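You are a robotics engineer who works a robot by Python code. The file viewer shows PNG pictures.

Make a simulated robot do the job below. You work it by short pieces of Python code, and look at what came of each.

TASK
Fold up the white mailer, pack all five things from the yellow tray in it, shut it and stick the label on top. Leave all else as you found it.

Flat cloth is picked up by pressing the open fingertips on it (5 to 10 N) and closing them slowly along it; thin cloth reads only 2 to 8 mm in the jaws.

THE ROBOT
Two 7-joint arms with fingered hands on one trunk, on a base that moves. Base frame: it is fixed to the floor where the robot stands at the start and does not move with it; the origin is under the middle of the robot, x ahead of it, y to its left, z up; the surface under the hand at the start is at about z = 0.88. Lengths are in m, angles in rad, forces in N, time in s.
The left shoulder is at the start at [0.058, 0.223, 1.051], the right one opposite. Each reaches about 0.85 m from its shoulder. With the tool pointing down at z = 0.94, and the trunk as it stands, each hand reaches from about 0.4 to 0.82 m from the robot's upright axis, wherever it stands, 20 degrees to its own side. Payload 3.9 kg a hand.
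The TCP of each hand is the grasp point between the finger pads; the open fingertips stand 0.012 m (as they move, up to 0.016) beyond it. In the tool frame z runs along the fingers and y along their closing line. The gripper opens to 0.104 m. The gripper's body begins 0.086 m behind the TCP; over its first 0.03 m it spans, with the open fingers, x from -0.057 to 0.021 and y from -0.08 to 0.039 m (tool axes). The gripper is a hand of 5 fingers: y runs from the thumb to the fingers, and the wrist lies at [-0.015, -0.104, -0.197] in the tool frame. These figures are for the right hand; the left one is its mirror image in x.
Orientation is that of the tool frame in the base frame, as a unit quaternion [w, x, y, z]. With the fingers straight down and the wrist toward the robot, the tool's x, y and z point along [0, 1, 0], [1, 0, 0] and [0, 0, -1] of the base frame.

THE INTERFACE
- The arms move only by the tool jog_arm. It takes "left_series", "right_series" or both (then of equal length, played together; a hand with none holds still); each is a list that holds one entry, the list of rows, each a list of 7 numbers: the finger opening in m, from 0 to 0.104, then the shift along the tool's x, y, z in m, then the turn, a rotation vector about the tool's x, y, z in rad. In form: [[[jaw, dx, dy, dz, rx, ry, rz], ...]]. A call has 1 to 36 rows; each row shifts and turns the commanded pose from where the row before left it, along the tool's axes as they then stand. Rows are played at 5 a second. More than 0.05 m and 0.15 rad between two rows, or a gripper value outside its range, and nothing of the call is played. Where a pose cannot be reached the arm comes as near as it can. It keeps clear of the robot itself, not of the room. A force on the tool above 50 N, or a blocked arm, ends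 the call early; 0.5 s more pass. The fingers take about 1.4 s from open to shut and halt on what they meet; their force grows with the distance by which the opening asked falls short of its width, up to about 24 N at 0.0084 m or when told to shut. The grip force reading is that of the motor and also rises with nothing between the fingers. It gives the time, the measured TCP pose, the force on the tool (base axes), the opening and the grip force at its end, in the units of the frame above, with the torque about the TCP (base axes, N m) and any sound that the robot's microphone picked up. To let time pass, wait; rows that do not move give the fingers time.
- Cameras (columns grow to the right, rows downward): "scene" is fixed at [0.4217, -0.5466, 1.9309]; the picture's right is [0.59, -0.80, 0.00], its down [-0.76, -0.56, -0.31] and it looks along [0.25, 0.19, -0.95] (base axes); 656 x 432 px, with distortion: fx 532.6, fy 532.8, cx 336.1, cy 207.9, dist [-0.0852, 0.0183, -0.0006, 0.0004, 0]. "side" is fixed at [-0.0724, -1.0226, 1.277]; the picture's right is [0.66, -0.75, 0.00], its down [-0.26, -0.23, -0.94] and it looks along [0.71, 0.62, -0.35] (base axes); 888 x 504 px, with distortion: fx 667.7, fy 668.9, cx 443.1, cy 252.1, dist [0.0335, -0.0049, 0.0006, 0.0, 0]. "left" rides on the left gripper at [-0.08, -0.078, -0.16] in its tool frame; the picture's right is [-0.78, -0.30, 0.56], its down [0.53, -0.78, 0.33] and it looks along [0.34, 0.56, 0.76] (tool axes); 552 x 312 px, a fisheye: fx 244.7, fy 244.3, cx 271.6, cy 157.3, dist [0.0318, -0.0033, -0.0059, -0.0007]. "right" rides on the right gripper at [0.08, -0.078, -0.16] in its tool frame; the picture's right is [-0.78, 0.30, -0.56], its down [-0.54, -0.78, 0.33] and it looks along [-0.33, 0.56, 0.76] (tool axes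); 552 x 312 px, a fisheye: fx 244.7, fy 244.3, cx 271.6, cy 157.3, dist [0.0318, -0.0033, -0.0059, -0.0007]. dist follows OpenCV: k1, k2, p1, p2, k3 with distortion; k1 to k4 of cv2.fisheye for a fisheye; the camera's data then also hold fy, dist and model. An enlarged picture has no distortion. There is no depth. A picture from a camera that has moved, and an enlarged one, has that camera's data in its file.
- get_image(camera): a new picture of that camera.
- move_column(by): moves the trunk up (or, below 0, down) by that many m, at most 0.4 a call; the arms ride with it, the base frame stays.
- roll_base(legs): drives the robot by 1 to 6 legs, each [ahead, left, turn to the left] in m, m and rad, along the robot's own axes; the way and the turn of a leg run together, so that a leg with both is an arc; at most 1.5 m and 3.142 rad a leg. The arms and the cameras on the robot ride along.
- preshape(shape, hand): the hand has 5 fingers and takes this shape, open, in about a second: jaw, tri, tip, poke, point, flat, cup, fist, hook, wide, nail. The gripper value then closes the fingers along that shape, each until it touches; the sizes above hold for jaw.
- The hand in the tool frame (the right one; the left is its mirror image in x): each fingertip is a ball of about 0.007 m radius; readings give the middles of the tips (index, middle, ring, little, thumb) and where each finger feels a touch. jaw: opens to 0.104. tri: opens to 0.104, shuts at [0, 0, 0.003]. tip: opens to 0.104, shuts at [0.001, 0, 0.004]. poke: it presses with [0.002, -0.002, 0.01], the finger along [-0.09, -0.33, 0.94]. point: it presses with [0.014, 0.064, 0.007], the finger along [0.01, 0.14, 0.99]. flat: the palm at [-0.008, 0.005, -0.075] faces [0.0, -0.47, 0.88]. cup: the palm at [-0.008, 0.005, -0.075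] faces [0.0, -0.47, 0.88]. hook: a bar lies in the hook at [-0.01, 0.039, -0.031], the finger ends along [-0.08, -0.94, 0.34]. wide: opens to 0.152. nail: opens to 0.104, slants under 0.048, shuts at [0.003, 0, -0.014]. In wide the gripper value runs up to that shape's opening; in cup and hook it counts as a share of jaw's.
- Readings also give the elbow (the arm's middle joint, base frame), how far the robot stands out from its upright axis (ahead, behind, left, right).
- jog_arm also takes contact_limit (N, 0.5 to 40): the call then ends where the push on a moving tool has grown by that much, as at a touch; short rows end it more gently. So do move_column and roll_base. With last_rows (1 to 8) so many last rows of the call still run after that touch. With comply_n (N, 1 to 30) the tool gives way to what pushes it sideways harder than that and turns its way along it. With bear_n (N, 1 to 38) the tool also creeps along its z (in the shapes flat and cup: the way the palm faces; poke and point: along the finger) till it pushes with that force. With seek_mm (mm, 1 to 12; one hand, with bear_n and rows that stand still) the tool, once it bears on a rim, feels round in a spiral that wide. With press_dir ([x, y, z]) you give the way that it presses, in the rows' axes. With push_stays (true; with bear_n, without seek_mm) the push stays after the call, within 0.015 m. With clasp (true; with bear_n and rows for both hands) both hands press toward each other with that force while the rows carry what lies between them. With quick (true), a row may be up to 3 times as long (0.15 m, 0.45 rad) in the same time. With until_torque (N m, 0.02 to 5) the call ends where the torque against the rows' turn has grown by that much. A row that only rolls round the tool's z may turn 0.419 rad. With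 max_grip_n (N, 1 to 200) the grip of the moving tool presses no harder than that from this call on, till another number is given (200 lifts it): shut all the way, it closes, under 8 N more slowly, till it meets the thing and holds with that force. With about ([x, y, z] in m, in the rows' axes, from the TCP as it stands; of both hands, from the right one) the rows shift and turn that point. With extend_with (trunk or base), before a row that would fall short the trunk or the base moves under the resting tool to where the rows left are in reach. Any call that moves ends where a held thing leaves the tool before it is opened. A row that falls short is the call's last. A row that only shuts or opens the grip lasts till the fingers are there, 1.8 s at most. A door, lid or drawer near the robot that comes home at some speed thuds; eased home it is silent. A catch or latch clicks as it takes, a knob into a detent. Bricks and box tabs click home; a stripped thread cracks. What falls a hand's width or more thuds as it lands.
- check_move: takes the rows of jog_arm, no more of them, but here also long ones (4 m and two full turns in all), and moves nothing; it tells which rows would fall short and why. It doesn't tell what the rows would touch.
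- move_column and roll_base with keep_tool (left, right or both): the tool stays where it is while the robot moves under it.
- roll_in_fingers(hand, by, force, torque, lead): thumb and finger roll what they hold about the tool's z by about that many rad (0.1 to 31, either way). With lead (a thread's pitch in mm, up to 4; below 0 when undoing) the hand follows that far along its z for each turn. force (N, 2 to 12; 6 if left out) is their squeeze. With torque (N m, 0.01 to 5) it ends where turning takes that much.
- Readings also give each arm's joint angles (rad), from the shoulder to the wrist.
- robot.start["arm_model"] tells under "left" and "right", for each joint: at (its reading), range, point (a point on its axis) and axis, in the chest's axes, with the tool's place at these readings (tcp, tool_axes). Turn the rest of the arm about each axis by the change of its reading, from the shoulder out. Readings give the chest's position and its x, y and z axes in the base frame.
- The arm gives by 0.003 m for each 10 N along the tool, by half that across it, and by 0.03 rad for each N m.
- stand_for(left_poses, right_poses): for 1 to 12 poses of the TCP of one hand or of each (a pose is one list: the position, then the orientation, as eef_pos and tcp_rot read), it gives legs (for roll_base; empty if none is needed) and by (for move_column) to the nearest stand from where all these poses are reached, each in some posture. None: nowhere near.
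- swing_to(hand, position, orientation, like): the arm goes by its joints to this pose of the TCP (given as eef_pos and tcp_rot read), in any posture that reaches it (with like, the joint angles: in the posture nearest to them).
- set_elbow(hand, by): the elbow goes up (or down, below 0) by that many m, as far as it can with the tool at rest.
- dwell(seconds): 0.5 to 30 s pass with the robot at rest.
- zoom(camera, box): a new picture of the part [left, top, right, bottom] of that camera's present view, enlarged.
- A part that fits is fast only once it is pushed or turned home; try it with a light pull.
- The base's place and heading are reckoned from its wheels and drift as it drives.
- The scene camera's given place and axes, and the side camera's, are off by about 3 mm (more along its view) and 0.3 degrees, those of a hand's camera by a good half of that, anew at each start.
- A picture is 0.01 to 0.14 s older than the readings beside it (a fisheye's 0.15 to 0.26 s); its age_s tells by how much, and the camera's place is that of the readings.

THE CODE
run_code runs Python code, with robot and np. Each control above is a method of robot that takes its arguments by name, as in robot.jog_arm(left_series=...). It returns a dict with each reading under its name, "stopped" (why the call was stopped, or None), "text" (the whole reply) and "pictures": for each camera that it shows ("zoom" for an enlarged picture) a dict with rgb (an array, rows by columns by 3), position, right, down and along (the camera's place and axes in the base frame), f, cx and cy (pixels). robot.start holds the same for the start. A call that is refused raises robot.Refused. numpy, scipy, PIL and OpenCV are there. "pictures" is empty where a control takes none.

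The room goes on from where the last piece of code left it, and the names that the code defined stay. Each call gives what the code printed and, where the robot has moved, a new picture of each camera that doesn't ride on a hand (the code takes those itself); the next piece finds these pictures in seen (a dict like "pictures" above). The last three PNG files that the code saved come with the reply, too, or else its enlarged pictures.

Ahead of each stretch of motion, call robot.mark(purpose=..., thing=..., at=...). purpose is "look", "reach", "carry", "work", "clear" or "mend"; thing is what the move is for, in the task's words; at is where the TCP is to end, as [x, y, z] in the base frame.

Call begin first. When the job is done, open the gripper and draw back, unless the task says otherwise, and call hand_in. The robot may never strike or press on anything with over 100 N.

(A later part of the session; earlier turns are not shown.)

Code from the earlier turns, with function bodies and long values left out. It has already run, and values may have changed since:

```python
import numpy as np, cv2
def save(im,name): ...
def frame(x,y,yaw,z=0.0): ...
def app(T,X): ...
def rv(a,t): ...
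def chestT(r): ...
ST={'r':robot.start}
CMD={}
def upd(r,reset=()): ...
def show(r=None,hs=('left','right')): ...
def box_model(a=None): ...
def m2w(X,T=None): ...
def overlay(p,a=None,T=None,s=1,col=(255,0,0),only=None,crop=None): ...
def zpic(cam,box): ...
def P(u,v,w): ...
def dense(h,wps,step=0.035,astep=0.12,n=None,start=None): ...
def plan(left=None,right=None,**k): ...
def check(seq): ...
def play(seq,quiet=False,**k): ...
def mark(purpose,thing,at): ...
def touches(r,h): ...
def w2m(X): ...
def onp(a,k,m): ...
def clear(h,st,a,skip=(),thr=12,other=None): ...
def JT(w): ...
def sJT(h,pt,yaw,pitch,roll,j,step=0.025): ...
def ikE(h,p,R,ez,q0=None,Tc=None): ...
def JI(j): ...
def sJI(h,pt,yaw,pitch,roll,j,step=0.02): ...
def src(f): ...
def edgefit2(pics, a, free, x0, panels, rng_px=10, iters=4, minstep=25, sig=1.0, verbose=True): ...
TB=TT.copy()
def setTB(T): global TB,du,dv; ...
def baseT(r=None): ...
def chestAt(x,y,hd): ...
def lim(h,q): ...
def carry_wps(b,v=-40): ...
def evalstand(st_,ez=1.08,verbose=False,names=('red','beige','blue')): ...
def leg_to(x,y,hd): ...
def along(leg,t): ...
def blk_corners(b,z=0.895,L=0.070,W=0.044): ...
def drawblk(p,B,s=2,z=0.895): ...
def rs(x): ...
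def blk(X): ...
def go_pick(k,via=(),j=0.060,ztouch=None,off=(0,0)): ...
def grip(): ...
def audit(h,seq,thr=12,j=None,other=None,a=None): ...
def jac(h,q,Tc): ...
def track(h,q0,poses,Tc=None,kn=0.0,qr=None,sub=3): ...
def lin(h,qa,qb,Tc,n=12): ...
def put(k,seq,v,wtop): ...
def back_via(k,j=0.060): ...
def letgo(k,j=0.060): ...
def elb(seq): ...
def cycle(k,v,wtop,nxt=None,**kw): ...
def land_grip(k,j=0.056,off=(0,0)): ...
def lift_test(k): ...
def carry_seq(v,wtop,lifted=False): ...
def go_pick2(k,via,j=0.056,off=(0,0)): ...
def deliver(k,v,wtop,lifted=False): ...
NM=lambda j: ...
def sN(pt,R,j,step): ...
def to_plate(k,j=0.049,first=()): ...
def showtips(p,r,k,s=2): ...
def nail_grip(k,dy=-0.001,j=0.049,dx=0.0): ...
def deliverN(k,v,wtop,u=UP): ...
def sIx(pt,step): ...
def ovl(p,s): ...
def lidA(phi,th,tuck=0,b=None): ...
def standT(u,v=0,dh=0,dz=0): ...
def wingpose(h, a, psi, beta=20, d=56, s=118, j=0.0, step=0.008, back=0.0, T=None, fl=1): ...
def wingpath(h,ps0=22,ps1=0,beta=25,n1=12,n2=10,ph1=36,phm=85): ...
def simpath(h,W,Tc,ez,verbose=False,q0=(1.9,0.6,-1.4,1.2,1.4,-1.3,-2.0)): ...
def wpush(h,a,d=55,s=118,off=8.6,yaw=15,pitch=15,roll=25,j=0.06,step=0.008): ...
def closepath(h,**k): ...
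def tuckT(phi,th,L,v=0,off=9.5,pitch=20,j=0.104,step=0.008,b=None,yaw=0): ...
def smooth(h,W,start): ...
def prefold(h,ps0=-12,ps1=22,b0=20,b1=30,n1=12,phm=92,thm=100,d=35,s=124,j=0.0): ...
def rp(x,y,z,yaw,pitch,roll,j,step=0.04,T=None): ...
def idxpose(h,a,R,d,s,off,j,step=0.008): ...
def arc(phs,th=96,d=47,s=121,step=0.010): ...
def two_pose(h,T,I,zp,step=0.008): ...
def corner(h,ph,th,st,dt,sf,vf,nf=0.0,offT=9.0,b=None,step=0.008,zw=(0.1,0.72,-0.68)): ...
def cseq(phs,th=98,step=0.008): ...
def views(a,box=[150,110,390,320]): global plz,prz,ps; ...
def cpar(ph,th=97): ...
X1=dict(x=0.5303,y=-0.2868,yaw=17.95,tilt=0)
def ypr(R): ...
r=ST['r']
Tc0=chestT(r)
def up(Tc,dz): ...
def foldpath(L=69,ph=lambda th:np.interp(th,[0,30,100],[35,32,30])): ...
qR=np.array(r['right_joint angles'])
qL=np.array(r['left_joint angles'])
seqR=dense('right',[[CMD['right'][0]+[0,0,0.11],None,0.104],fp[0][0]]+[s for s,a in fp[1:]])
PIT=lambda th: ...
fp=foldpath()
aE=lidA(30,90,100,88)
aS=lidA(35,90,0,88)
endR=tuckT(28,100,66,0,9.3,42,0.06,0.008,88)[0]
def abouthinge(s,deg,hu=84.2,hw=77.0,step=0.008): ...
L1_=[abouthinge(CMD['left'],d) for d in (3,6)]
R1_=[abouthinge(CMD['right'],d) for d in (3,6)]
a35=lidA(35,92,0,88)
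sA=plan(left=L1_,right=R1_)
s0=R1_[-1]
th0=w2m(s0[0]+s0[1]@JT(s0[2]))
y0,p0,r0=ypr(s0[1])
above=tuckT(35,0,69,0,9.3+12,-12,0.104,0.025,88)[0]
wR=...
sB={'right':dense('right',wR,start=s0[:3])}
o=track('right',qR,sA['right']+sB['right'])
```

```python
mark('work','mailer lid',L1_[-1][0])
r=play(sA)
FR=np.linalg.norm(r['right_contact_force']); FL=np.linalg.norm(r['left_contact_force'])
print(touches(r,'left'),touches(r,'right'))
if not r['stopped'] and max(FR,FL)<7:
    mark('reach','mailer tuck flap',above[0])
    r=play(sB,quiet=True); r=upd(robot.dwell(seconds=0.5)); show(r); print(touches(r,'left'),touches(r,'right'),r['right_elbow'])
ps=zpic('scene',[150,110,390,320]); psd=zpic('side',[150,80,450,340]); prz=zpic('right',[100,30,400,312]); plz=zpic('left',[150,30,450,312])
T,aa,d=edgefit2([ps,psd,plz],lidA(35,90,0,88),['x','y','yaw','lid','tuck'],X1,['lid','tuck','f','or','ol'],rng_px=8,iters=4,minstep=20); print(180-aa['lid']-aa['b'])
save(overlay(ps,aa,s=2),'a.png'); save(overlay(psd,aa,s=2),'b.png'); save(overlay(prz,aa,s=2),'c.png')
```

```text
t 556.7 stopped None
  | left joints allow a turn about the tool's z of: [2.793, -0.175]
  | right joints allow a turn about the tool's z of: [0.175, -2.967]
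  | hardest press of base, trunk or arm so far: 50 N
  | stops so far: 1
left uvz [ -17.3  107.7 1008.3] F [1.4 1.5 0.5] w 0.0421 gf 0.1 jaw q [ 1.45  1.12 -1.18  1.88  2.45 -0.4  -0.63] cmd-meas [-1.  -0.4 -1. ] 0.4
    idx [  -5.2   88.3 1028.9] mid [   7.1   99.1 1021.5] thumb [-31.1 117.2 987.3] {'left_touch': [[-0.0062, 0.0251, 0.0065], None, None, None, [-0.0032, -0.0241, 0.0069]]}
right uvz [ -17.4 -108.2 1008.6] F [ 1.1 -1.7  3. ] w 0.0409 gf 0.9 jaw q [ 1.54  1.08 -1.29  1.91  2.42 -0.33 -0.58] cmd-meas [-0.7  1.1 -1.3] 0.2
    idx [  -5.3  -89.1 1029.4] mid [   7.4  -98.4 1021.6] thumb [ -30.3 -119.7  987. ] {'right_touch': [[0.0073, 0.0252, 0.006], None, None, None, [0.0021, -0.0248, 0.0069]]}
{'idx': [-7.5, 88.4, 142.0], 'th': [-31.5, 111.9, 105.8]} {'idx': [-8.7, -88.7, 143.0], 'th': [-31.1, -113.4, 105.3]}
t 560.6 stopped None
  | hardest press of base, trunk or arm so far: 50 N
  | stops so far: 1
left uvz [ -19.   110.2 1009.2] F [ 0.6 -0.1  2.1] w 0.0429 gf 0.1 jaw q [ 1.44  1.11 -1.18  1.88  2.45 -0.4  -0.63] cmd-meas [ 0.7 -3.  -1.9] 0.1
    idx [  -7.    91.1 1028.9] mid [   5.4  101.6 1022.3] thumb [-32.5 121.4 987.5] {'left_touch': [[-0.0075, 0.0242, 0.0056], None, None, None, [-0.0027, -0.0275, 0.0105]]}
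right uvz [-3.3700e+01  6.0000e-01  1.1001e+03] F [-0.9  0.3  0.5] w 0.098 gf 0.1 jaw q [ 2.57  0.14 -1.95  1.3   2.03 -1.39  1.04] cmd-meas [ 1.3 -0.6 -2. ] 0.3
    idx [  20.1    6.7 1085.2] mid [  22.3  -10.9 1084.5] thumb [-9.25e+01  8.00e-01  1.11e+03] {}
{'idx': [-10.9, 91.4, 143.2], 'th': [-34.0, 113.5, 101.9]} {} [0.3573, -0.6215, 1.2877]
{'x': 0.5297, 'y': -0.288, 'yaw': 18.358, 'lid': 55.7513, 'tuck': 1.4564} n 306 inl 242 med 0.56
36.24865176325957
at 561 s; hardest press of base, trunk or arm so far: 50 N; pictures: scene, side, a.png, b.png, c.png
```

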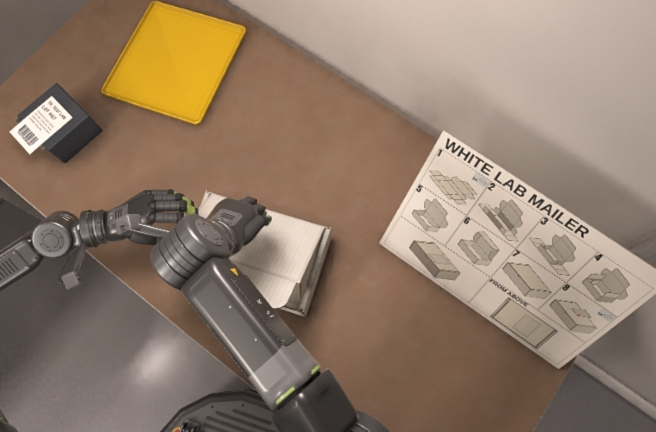

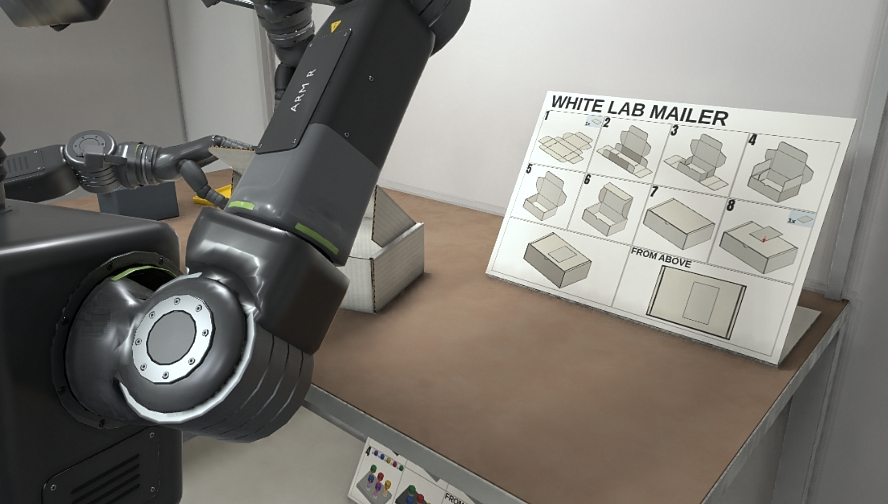

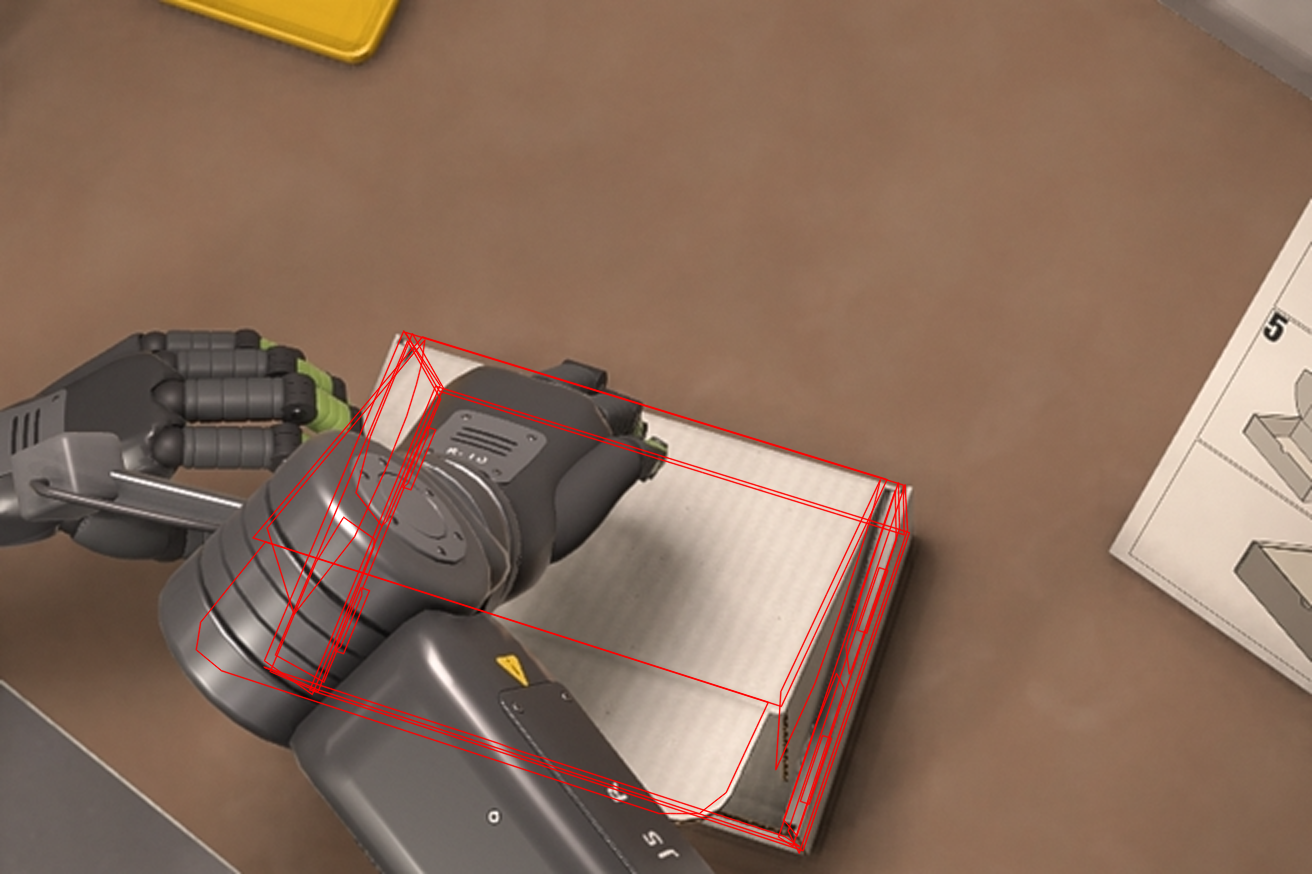

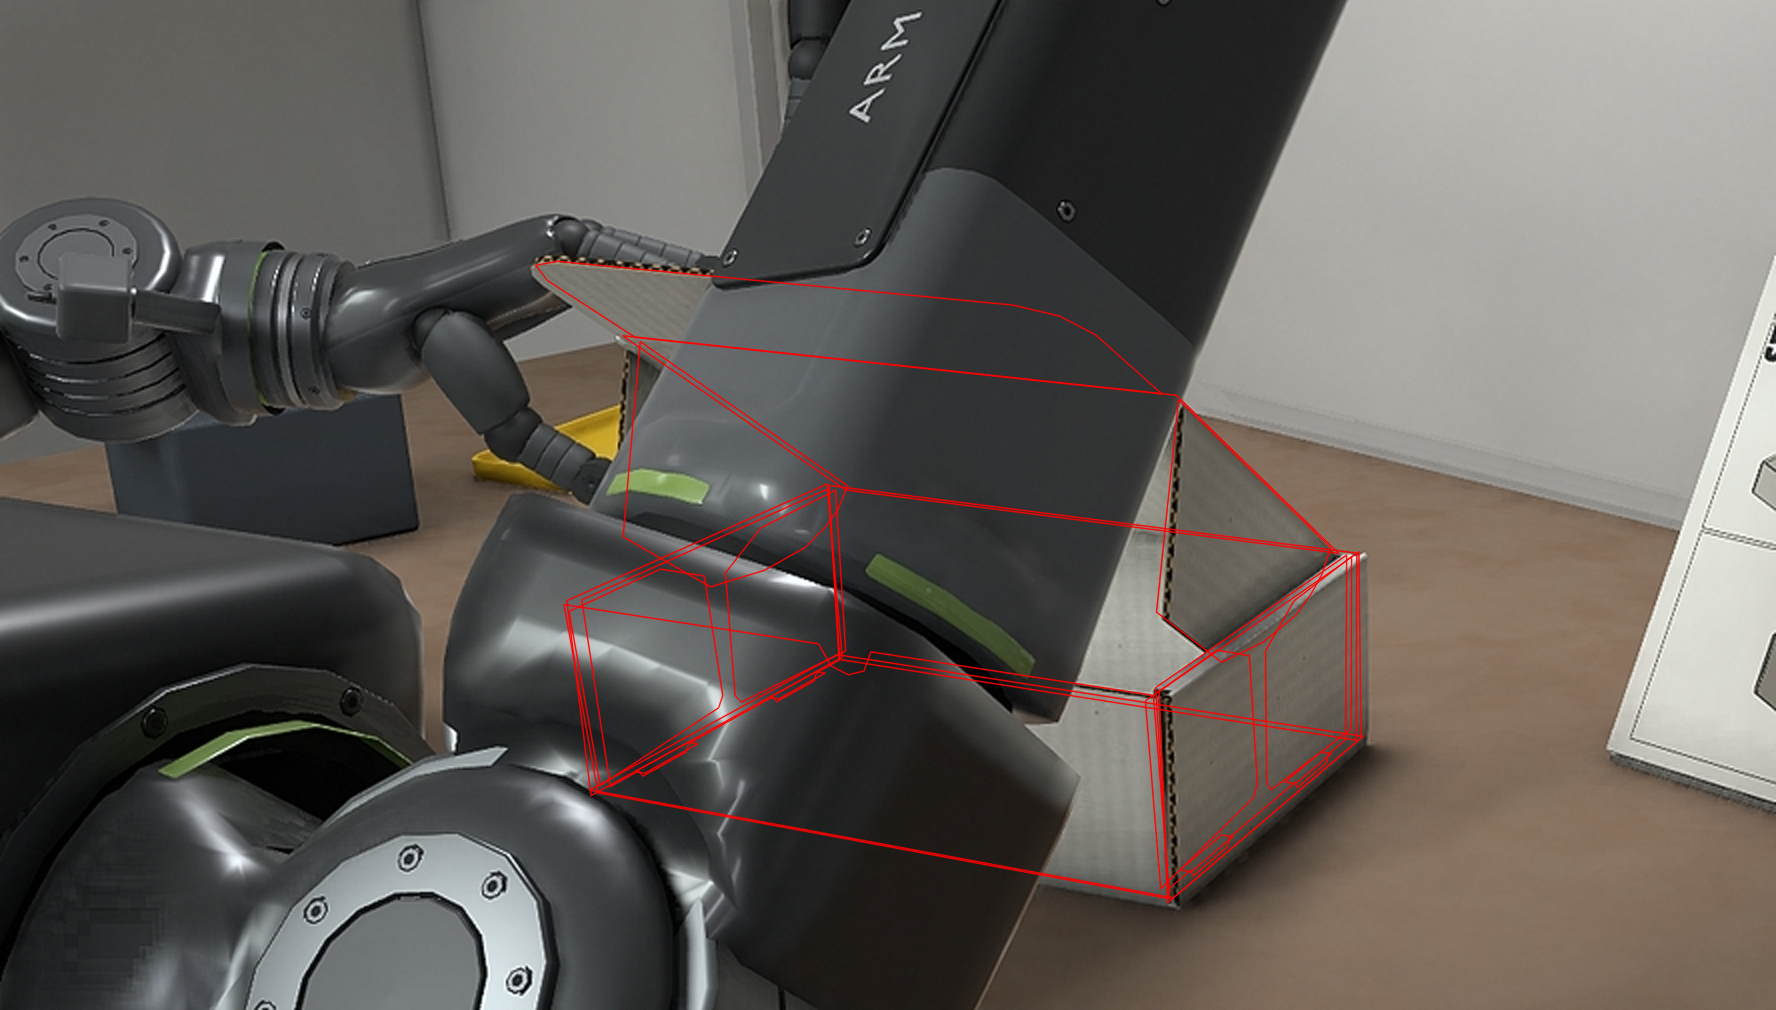

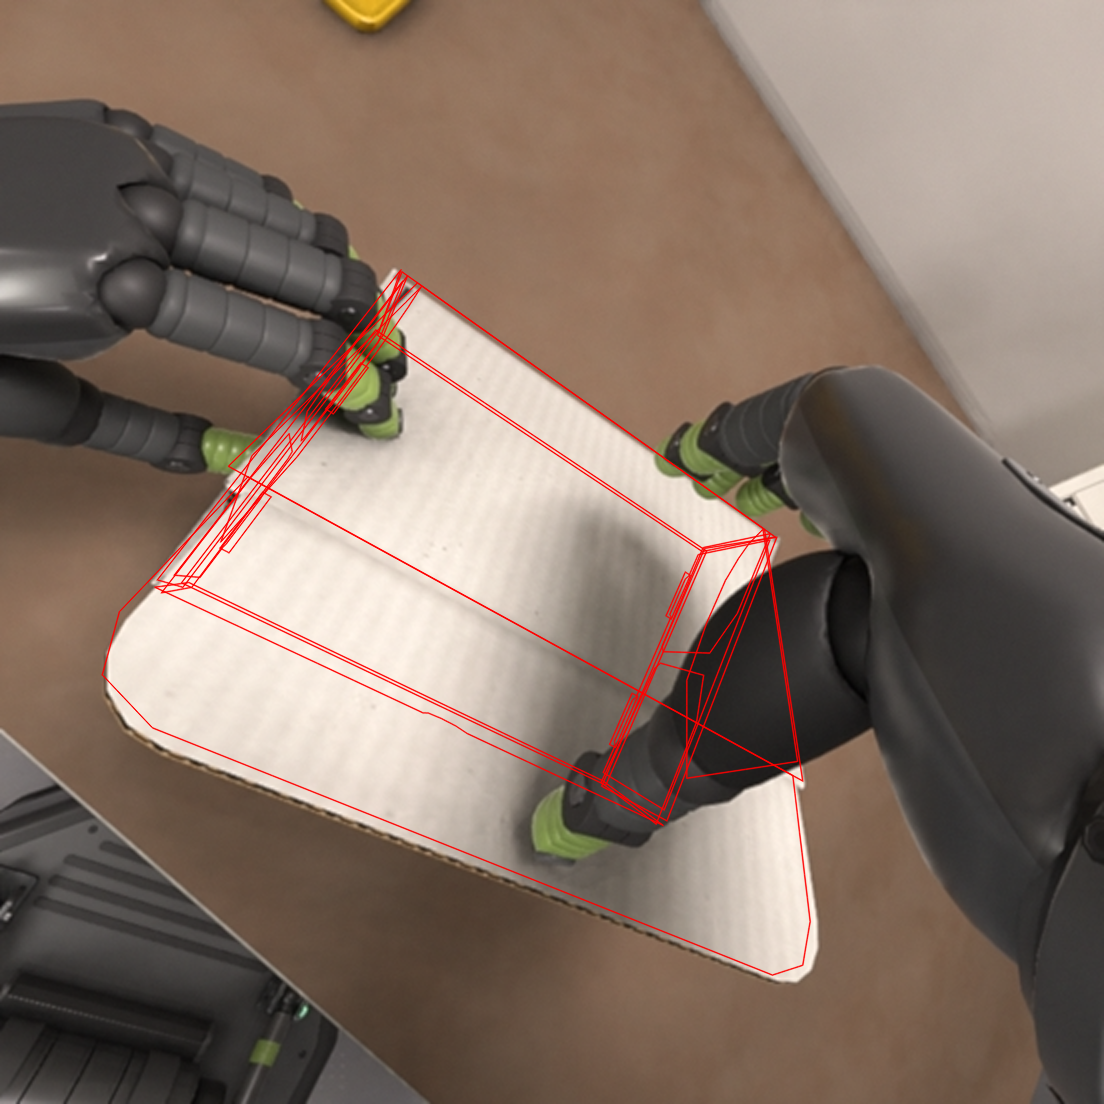

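```python
for pics in ([prz],[plz],[prz,plz],[prz,plz,ps,psd]):
    T,aa,d=edgefit2(pics,lidA(36,90,0,88),['x','y','yaw','lid'],X1,['lid','tuck','f','or','ol'],rng_px=10,iters=4,minstep=20); print('  phi',180-aa['lid']-aa['b'], np.round(w2m(m2w(np.array([app(box_model(aa)['tuck'][0],(393,0,0))]),T)),1))
T0_=TB.copy(); setTB(T)
save(overlay(prz,aa,s=2),'b.png'); save(overlay(plz,aa,s=2),'c.png'); setTB(T0_)
print(ST['r']['right_fingertips'])
```

```text
{'x': 0.5277, 'y': -0.2887, 'yaw': 18.6377, 'lid': 55.4218} n 70 inl 63 med 0.33
  phi 36.578155323658265 [[-106.8   -2.2  214.6]]
{'x': 0.53, 'y': -0.2883, 'yaw': 18.4447, 'lid': 55.6848} n 126 inl 112 med 0.29
  phi 36.315171936972945 [[-105.2   -2.2  213.7]]
{'x': 0.5297, 'y': -0.2879, 'yaw': 18.4829, 'lid': 56.5059} n 188 inl 154 med 0.68
  phi 35.494111379635754 [[-107.3   -1.8  211. ]]
{'x': 0.5295, 'y': -0.2879, 'yaw': 18.3872, 'lid': 56.4141} n 371 inl 285 med 0.75
  phi 35.585906307273135 [[-107.2   -1.6  211.3]]
[[0.0061, 0.0558, 0.0036], [-0.0115, 0.0581, 0.0039], [-0.0269, 0.0589, 0.0009], [-0.0413, 0.0537, -0.0181], [0.0001, -0.0595, 0.0023]]
at 561 s; hardest press of base, trunk or arm so far: 50 N; pictures: b.png, c.png
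```

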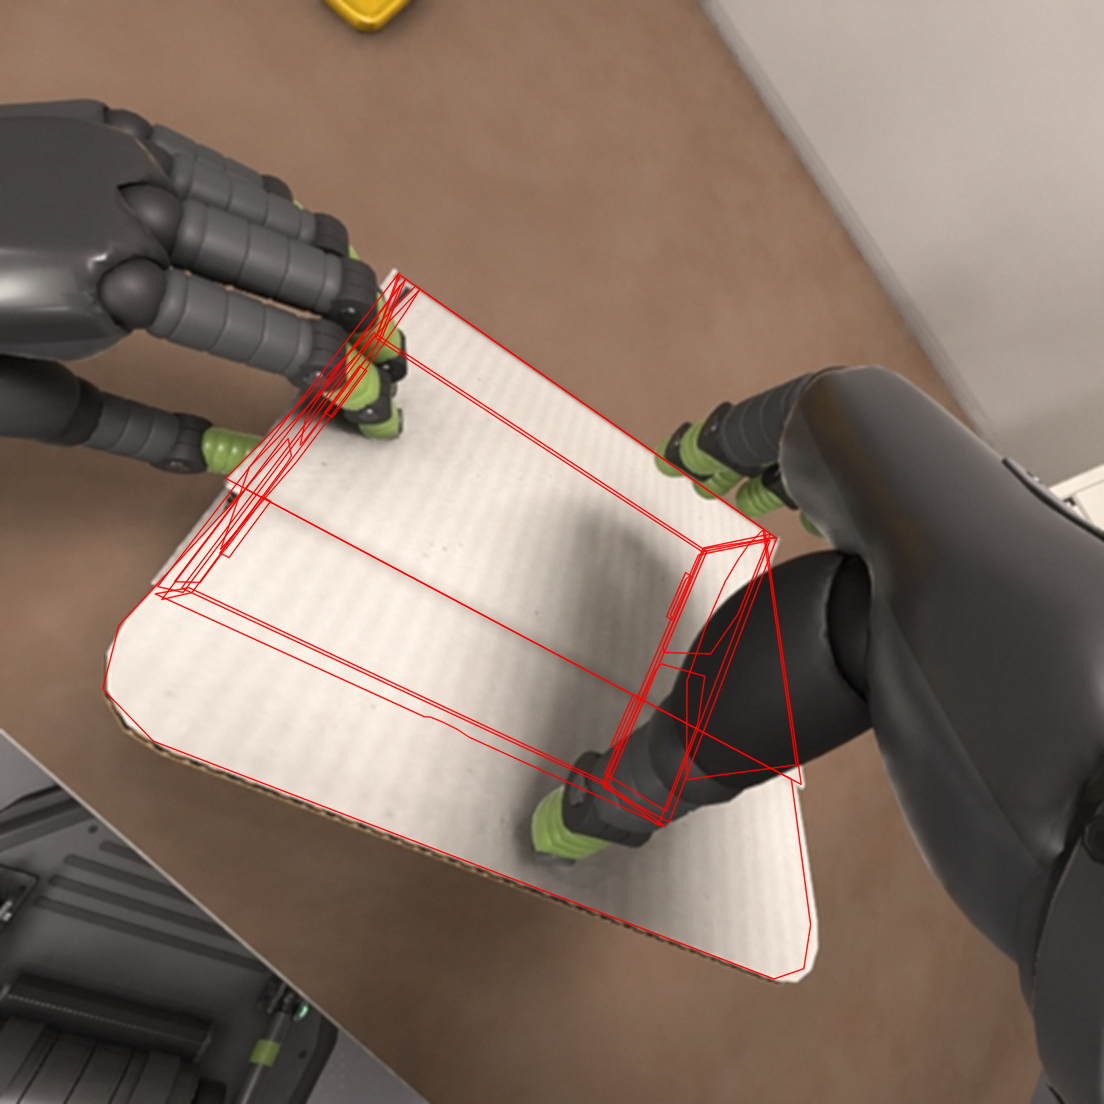

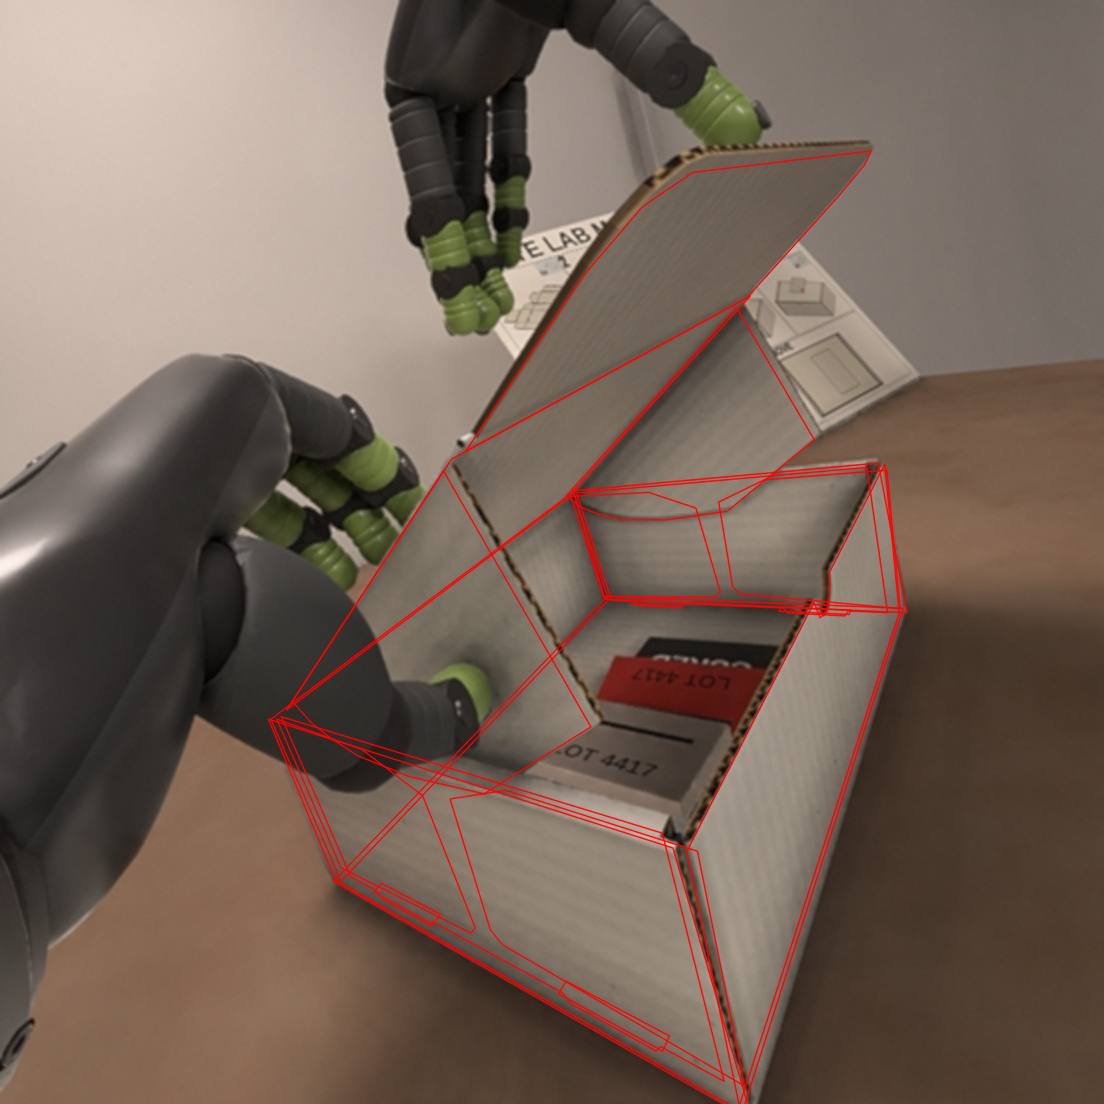

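```python
X1=dict(x=0.5297,y=-0.288,yaw=18.4,tilt=0); setTB(frame(X1['x'],X1['y'],np.radians(X1['yaw'])))
w=[tuckT(36,0,68,0,9.0,-12,0.104,0.008,88)[0],tuckT(35.5,8,68,0,9.0,-12,0.104,0.007,88)[0],tuckT(35,16,68,0,9.0,-13,0.104,0.007,88)[0]]
s=plan(right=w); s['right']+= [s['right'][-1]]*3
mark('work','mailer tuck flap',w[-1][0])
r=play(s); print(touches(r,'left'),touches(r,'right'))
for h in ('left','right'): print(h,np.round(TB[:3,:3].T@np.array(r[h+'_mean force']),2) if h+'_mean force' in r else None, np.round(TB[:3,:3].T@np.array(r[h+'_contact_force']),2))
prz=zpic('right',[100,30,400,312]); plz=zpic('left',[150,30,450,312])
T,aa,d=edgefit2([prz,plz],lidA(35,90,16,88),['lid','tuck'],X1,['lid','tuck'],rng_px=14,iters=5,minstep=20); print('  phi',180-aa['lid']-aa['b'])
save(overlay(prz,aa,s=2),'b.png'); save(overlay(plz,aa,s=2),'c.png')
```

```text
t 562.2 stopped None
  | right joints allow a turn about the tool's z of: [1.047, -2.269]
  | hardest press of base, trunk or arm so far: 50 N
  | stops so far: 1
right uvz [-5.0100e+01  3.0000e-01  1.0729e+03] F [ 0.4 -0.9  0.6] w 0.0974 gf 0.0 jaw q [ 2.58  0.18 -1.98  1.43  2.04 -1.33  1.1 ] cmd-meas [ 0.4 -0.3 -2.2] 0.3
    idx [   3.5    6.4 1056.8] mid [   5.7  -11.2 1056.1] thumb [-1.0840e+02  1.0000e-01  1.0853e+03] {'right_touch': [None, None, None, None, [0.0027, -0.066, 0.0067]]}
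{'th': [-33.0, 115.1, 101.2]} {'th': [-115.9, 3.0, 199.2]}
left [ 0.02  1.31 -0.49] [ 0.28  1.8  -0.2 ]
right [ 0.64 -0.56  0.96] [ 0.44 -0.89  0.6 ]
{'lid': 60.313, 'tuck': 8.6813} n 87 inl 70 med 0.65
  phi 31.687019115232886
at 562 s; hardest press of base, trunk or arm so far: 50 N; pictures: scene, side, b.png, c.png
```

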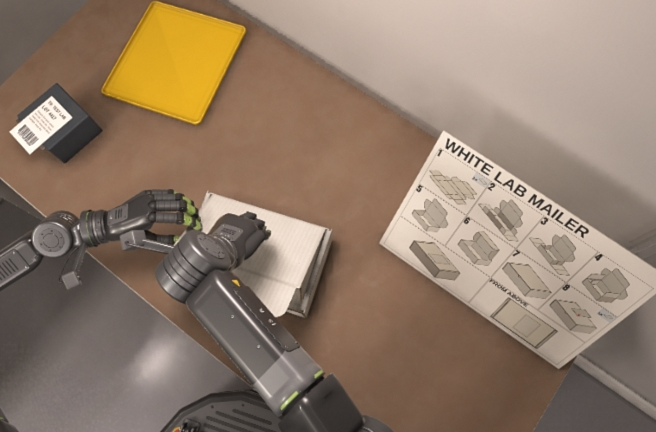

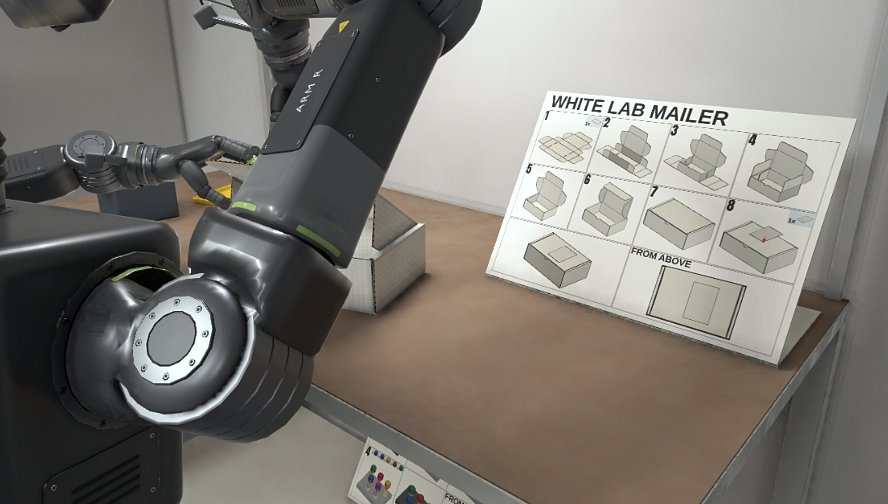

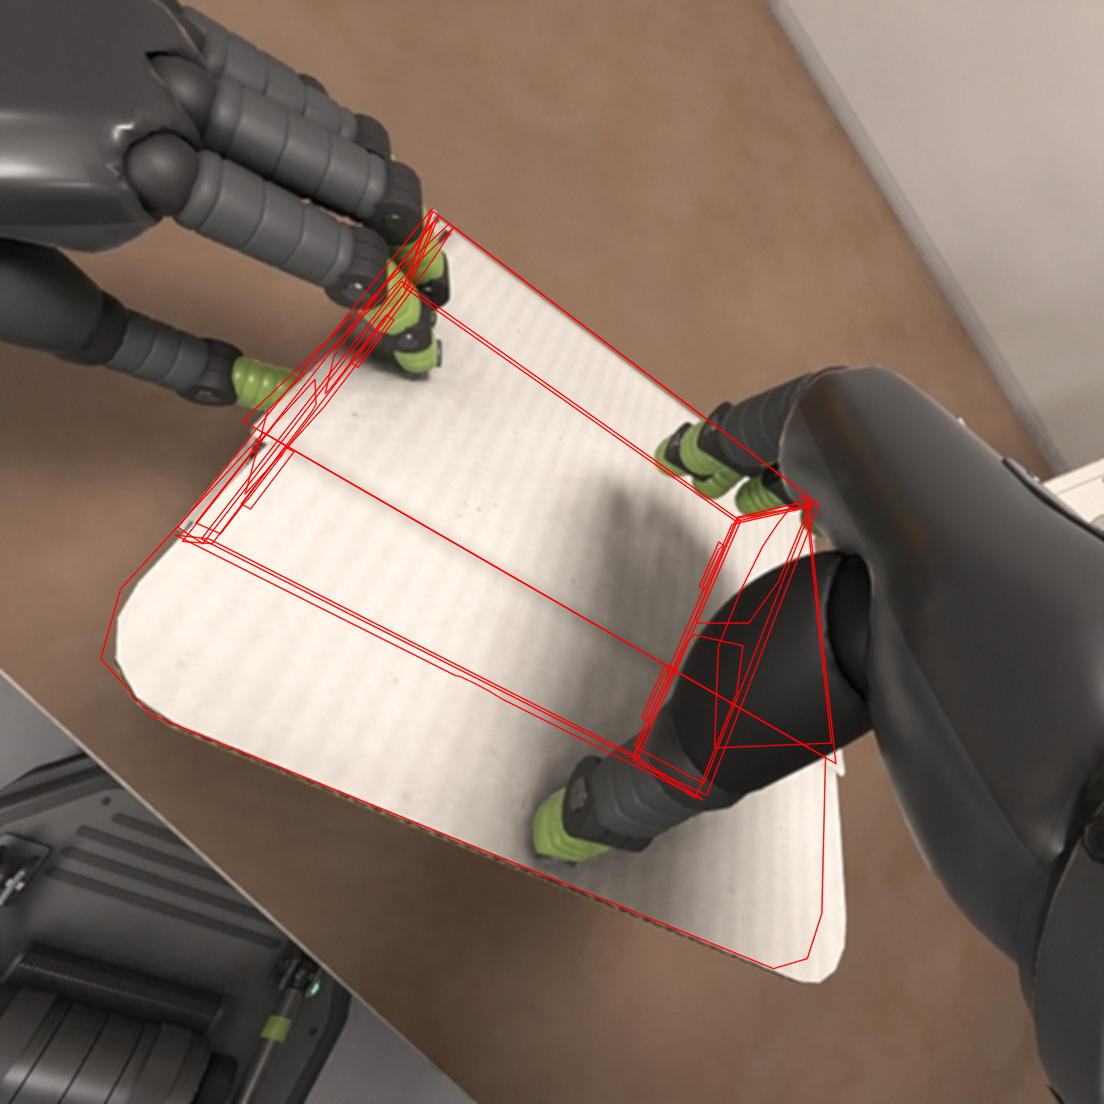

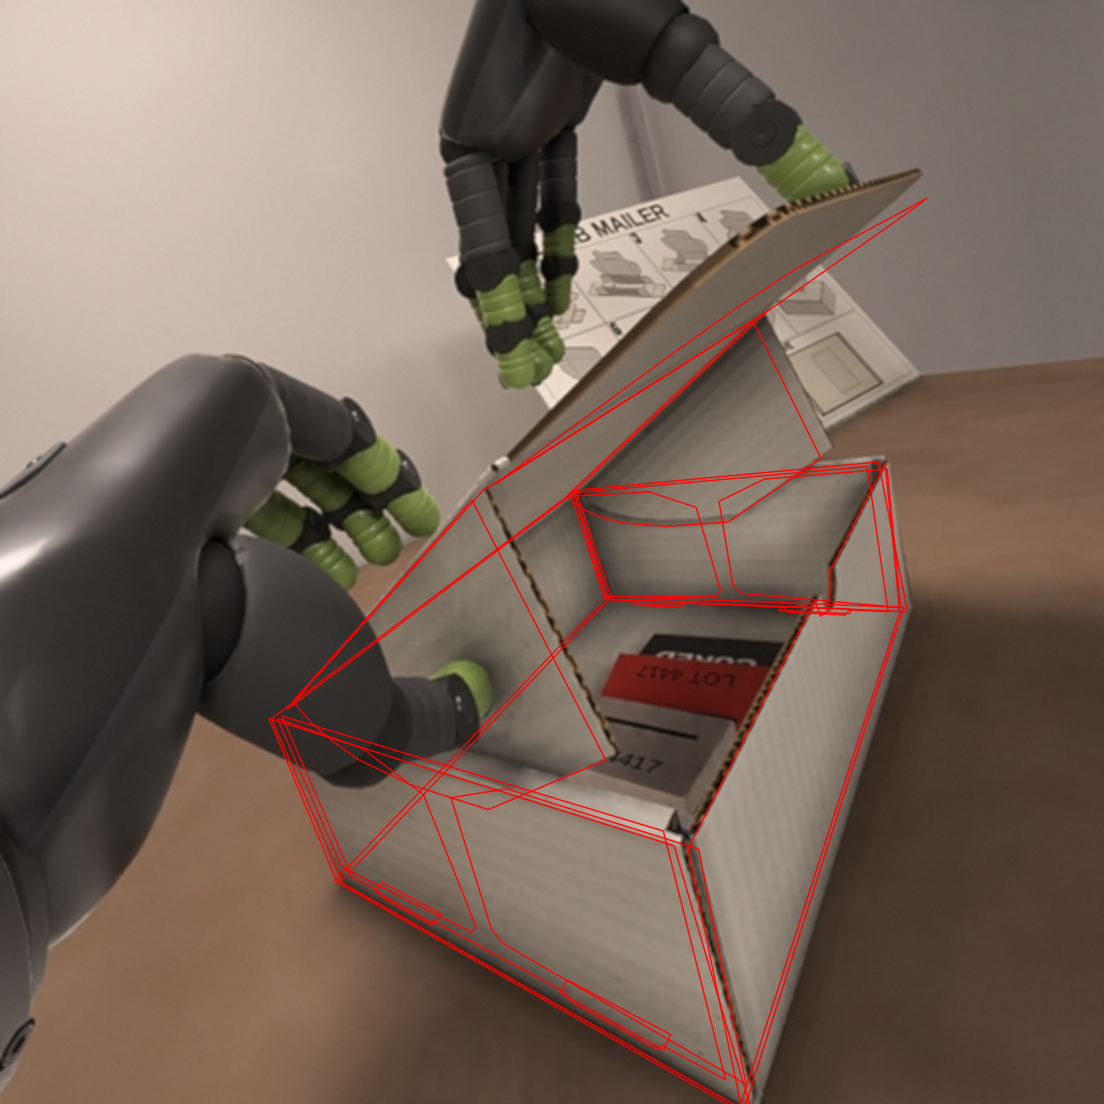

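```python
ps=zpic('scene',[150,110,390,320]); psd=zpic('side',[250,100,550,360])
T,aa,d=edgefit2([prz,plz,ps,psd],lidA(32,90,3,88),['x','y','yaw','lid','tuck'],dict(X1,x=X1['x']+0.001,y=X1['y']-0.003),['lid','tuck','f','or','ol'],rng_px=12,iters=5,minstep=20); print('  phi',180-aa['lid']-aa['b'])
print(np.round(w2m(T[:3,3][None]),1))
a0=lidA(0,90,0,88)
for k,m in (('lid',(160,0,-2.5)),('lid',(160,0,0)),('b',(160,0,-2.5)),('b',(160,0,0)),('f',(-160,50,-2.5)),('f',(-160,50,0)),('lid',(320,0,0)),('lid',(320,0,-2.5)),('base',(0,0,0))): print(k,m,np.round(w2m(onp(a0,k,m)),1))
T0_=TB.copy(); setTB(T); save(overlay(prz,aa,s=2),'b.png'); save(overlay(plz,aa,s=2),'c.png'); save(overlay(psd,aa,s=2),'a.png'); setTB(T0_)
```

```text
{'x': 0.5295, 'y': -0.2906, 'yaw': 18.0855, 'lid': 59.6491, 'tuck': 8.5009} n 393 inl 271 med 0.81
  phi 32.35089749190685
[[  -1.    -2.4 -882. ]]
lid (160, 0, -2.5) [84.2  0.  78. ]
lid (160, 0, 0) [84.2  0.  75.5]
b (160, 0, -2.5) [85.2  0.  76.9]
b (160, 0, 0) [82.7  0.  77. ]
f (-160, 50, -2.5) [-88.1  50.   76.7]
f (-160, 50, 0) [-85.6  50.   76.9]
lid (320, 0, 0) [-75.8   0.   75.5]
lid (320, 0, -2.5) [-75.8   0.   78. ]
base (0, 0, 0) [0. 0. 0.]
at 565 s; hardest press of base, trunk or arm so far: 50 N; pictures: b.png, c.png, a.png
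```

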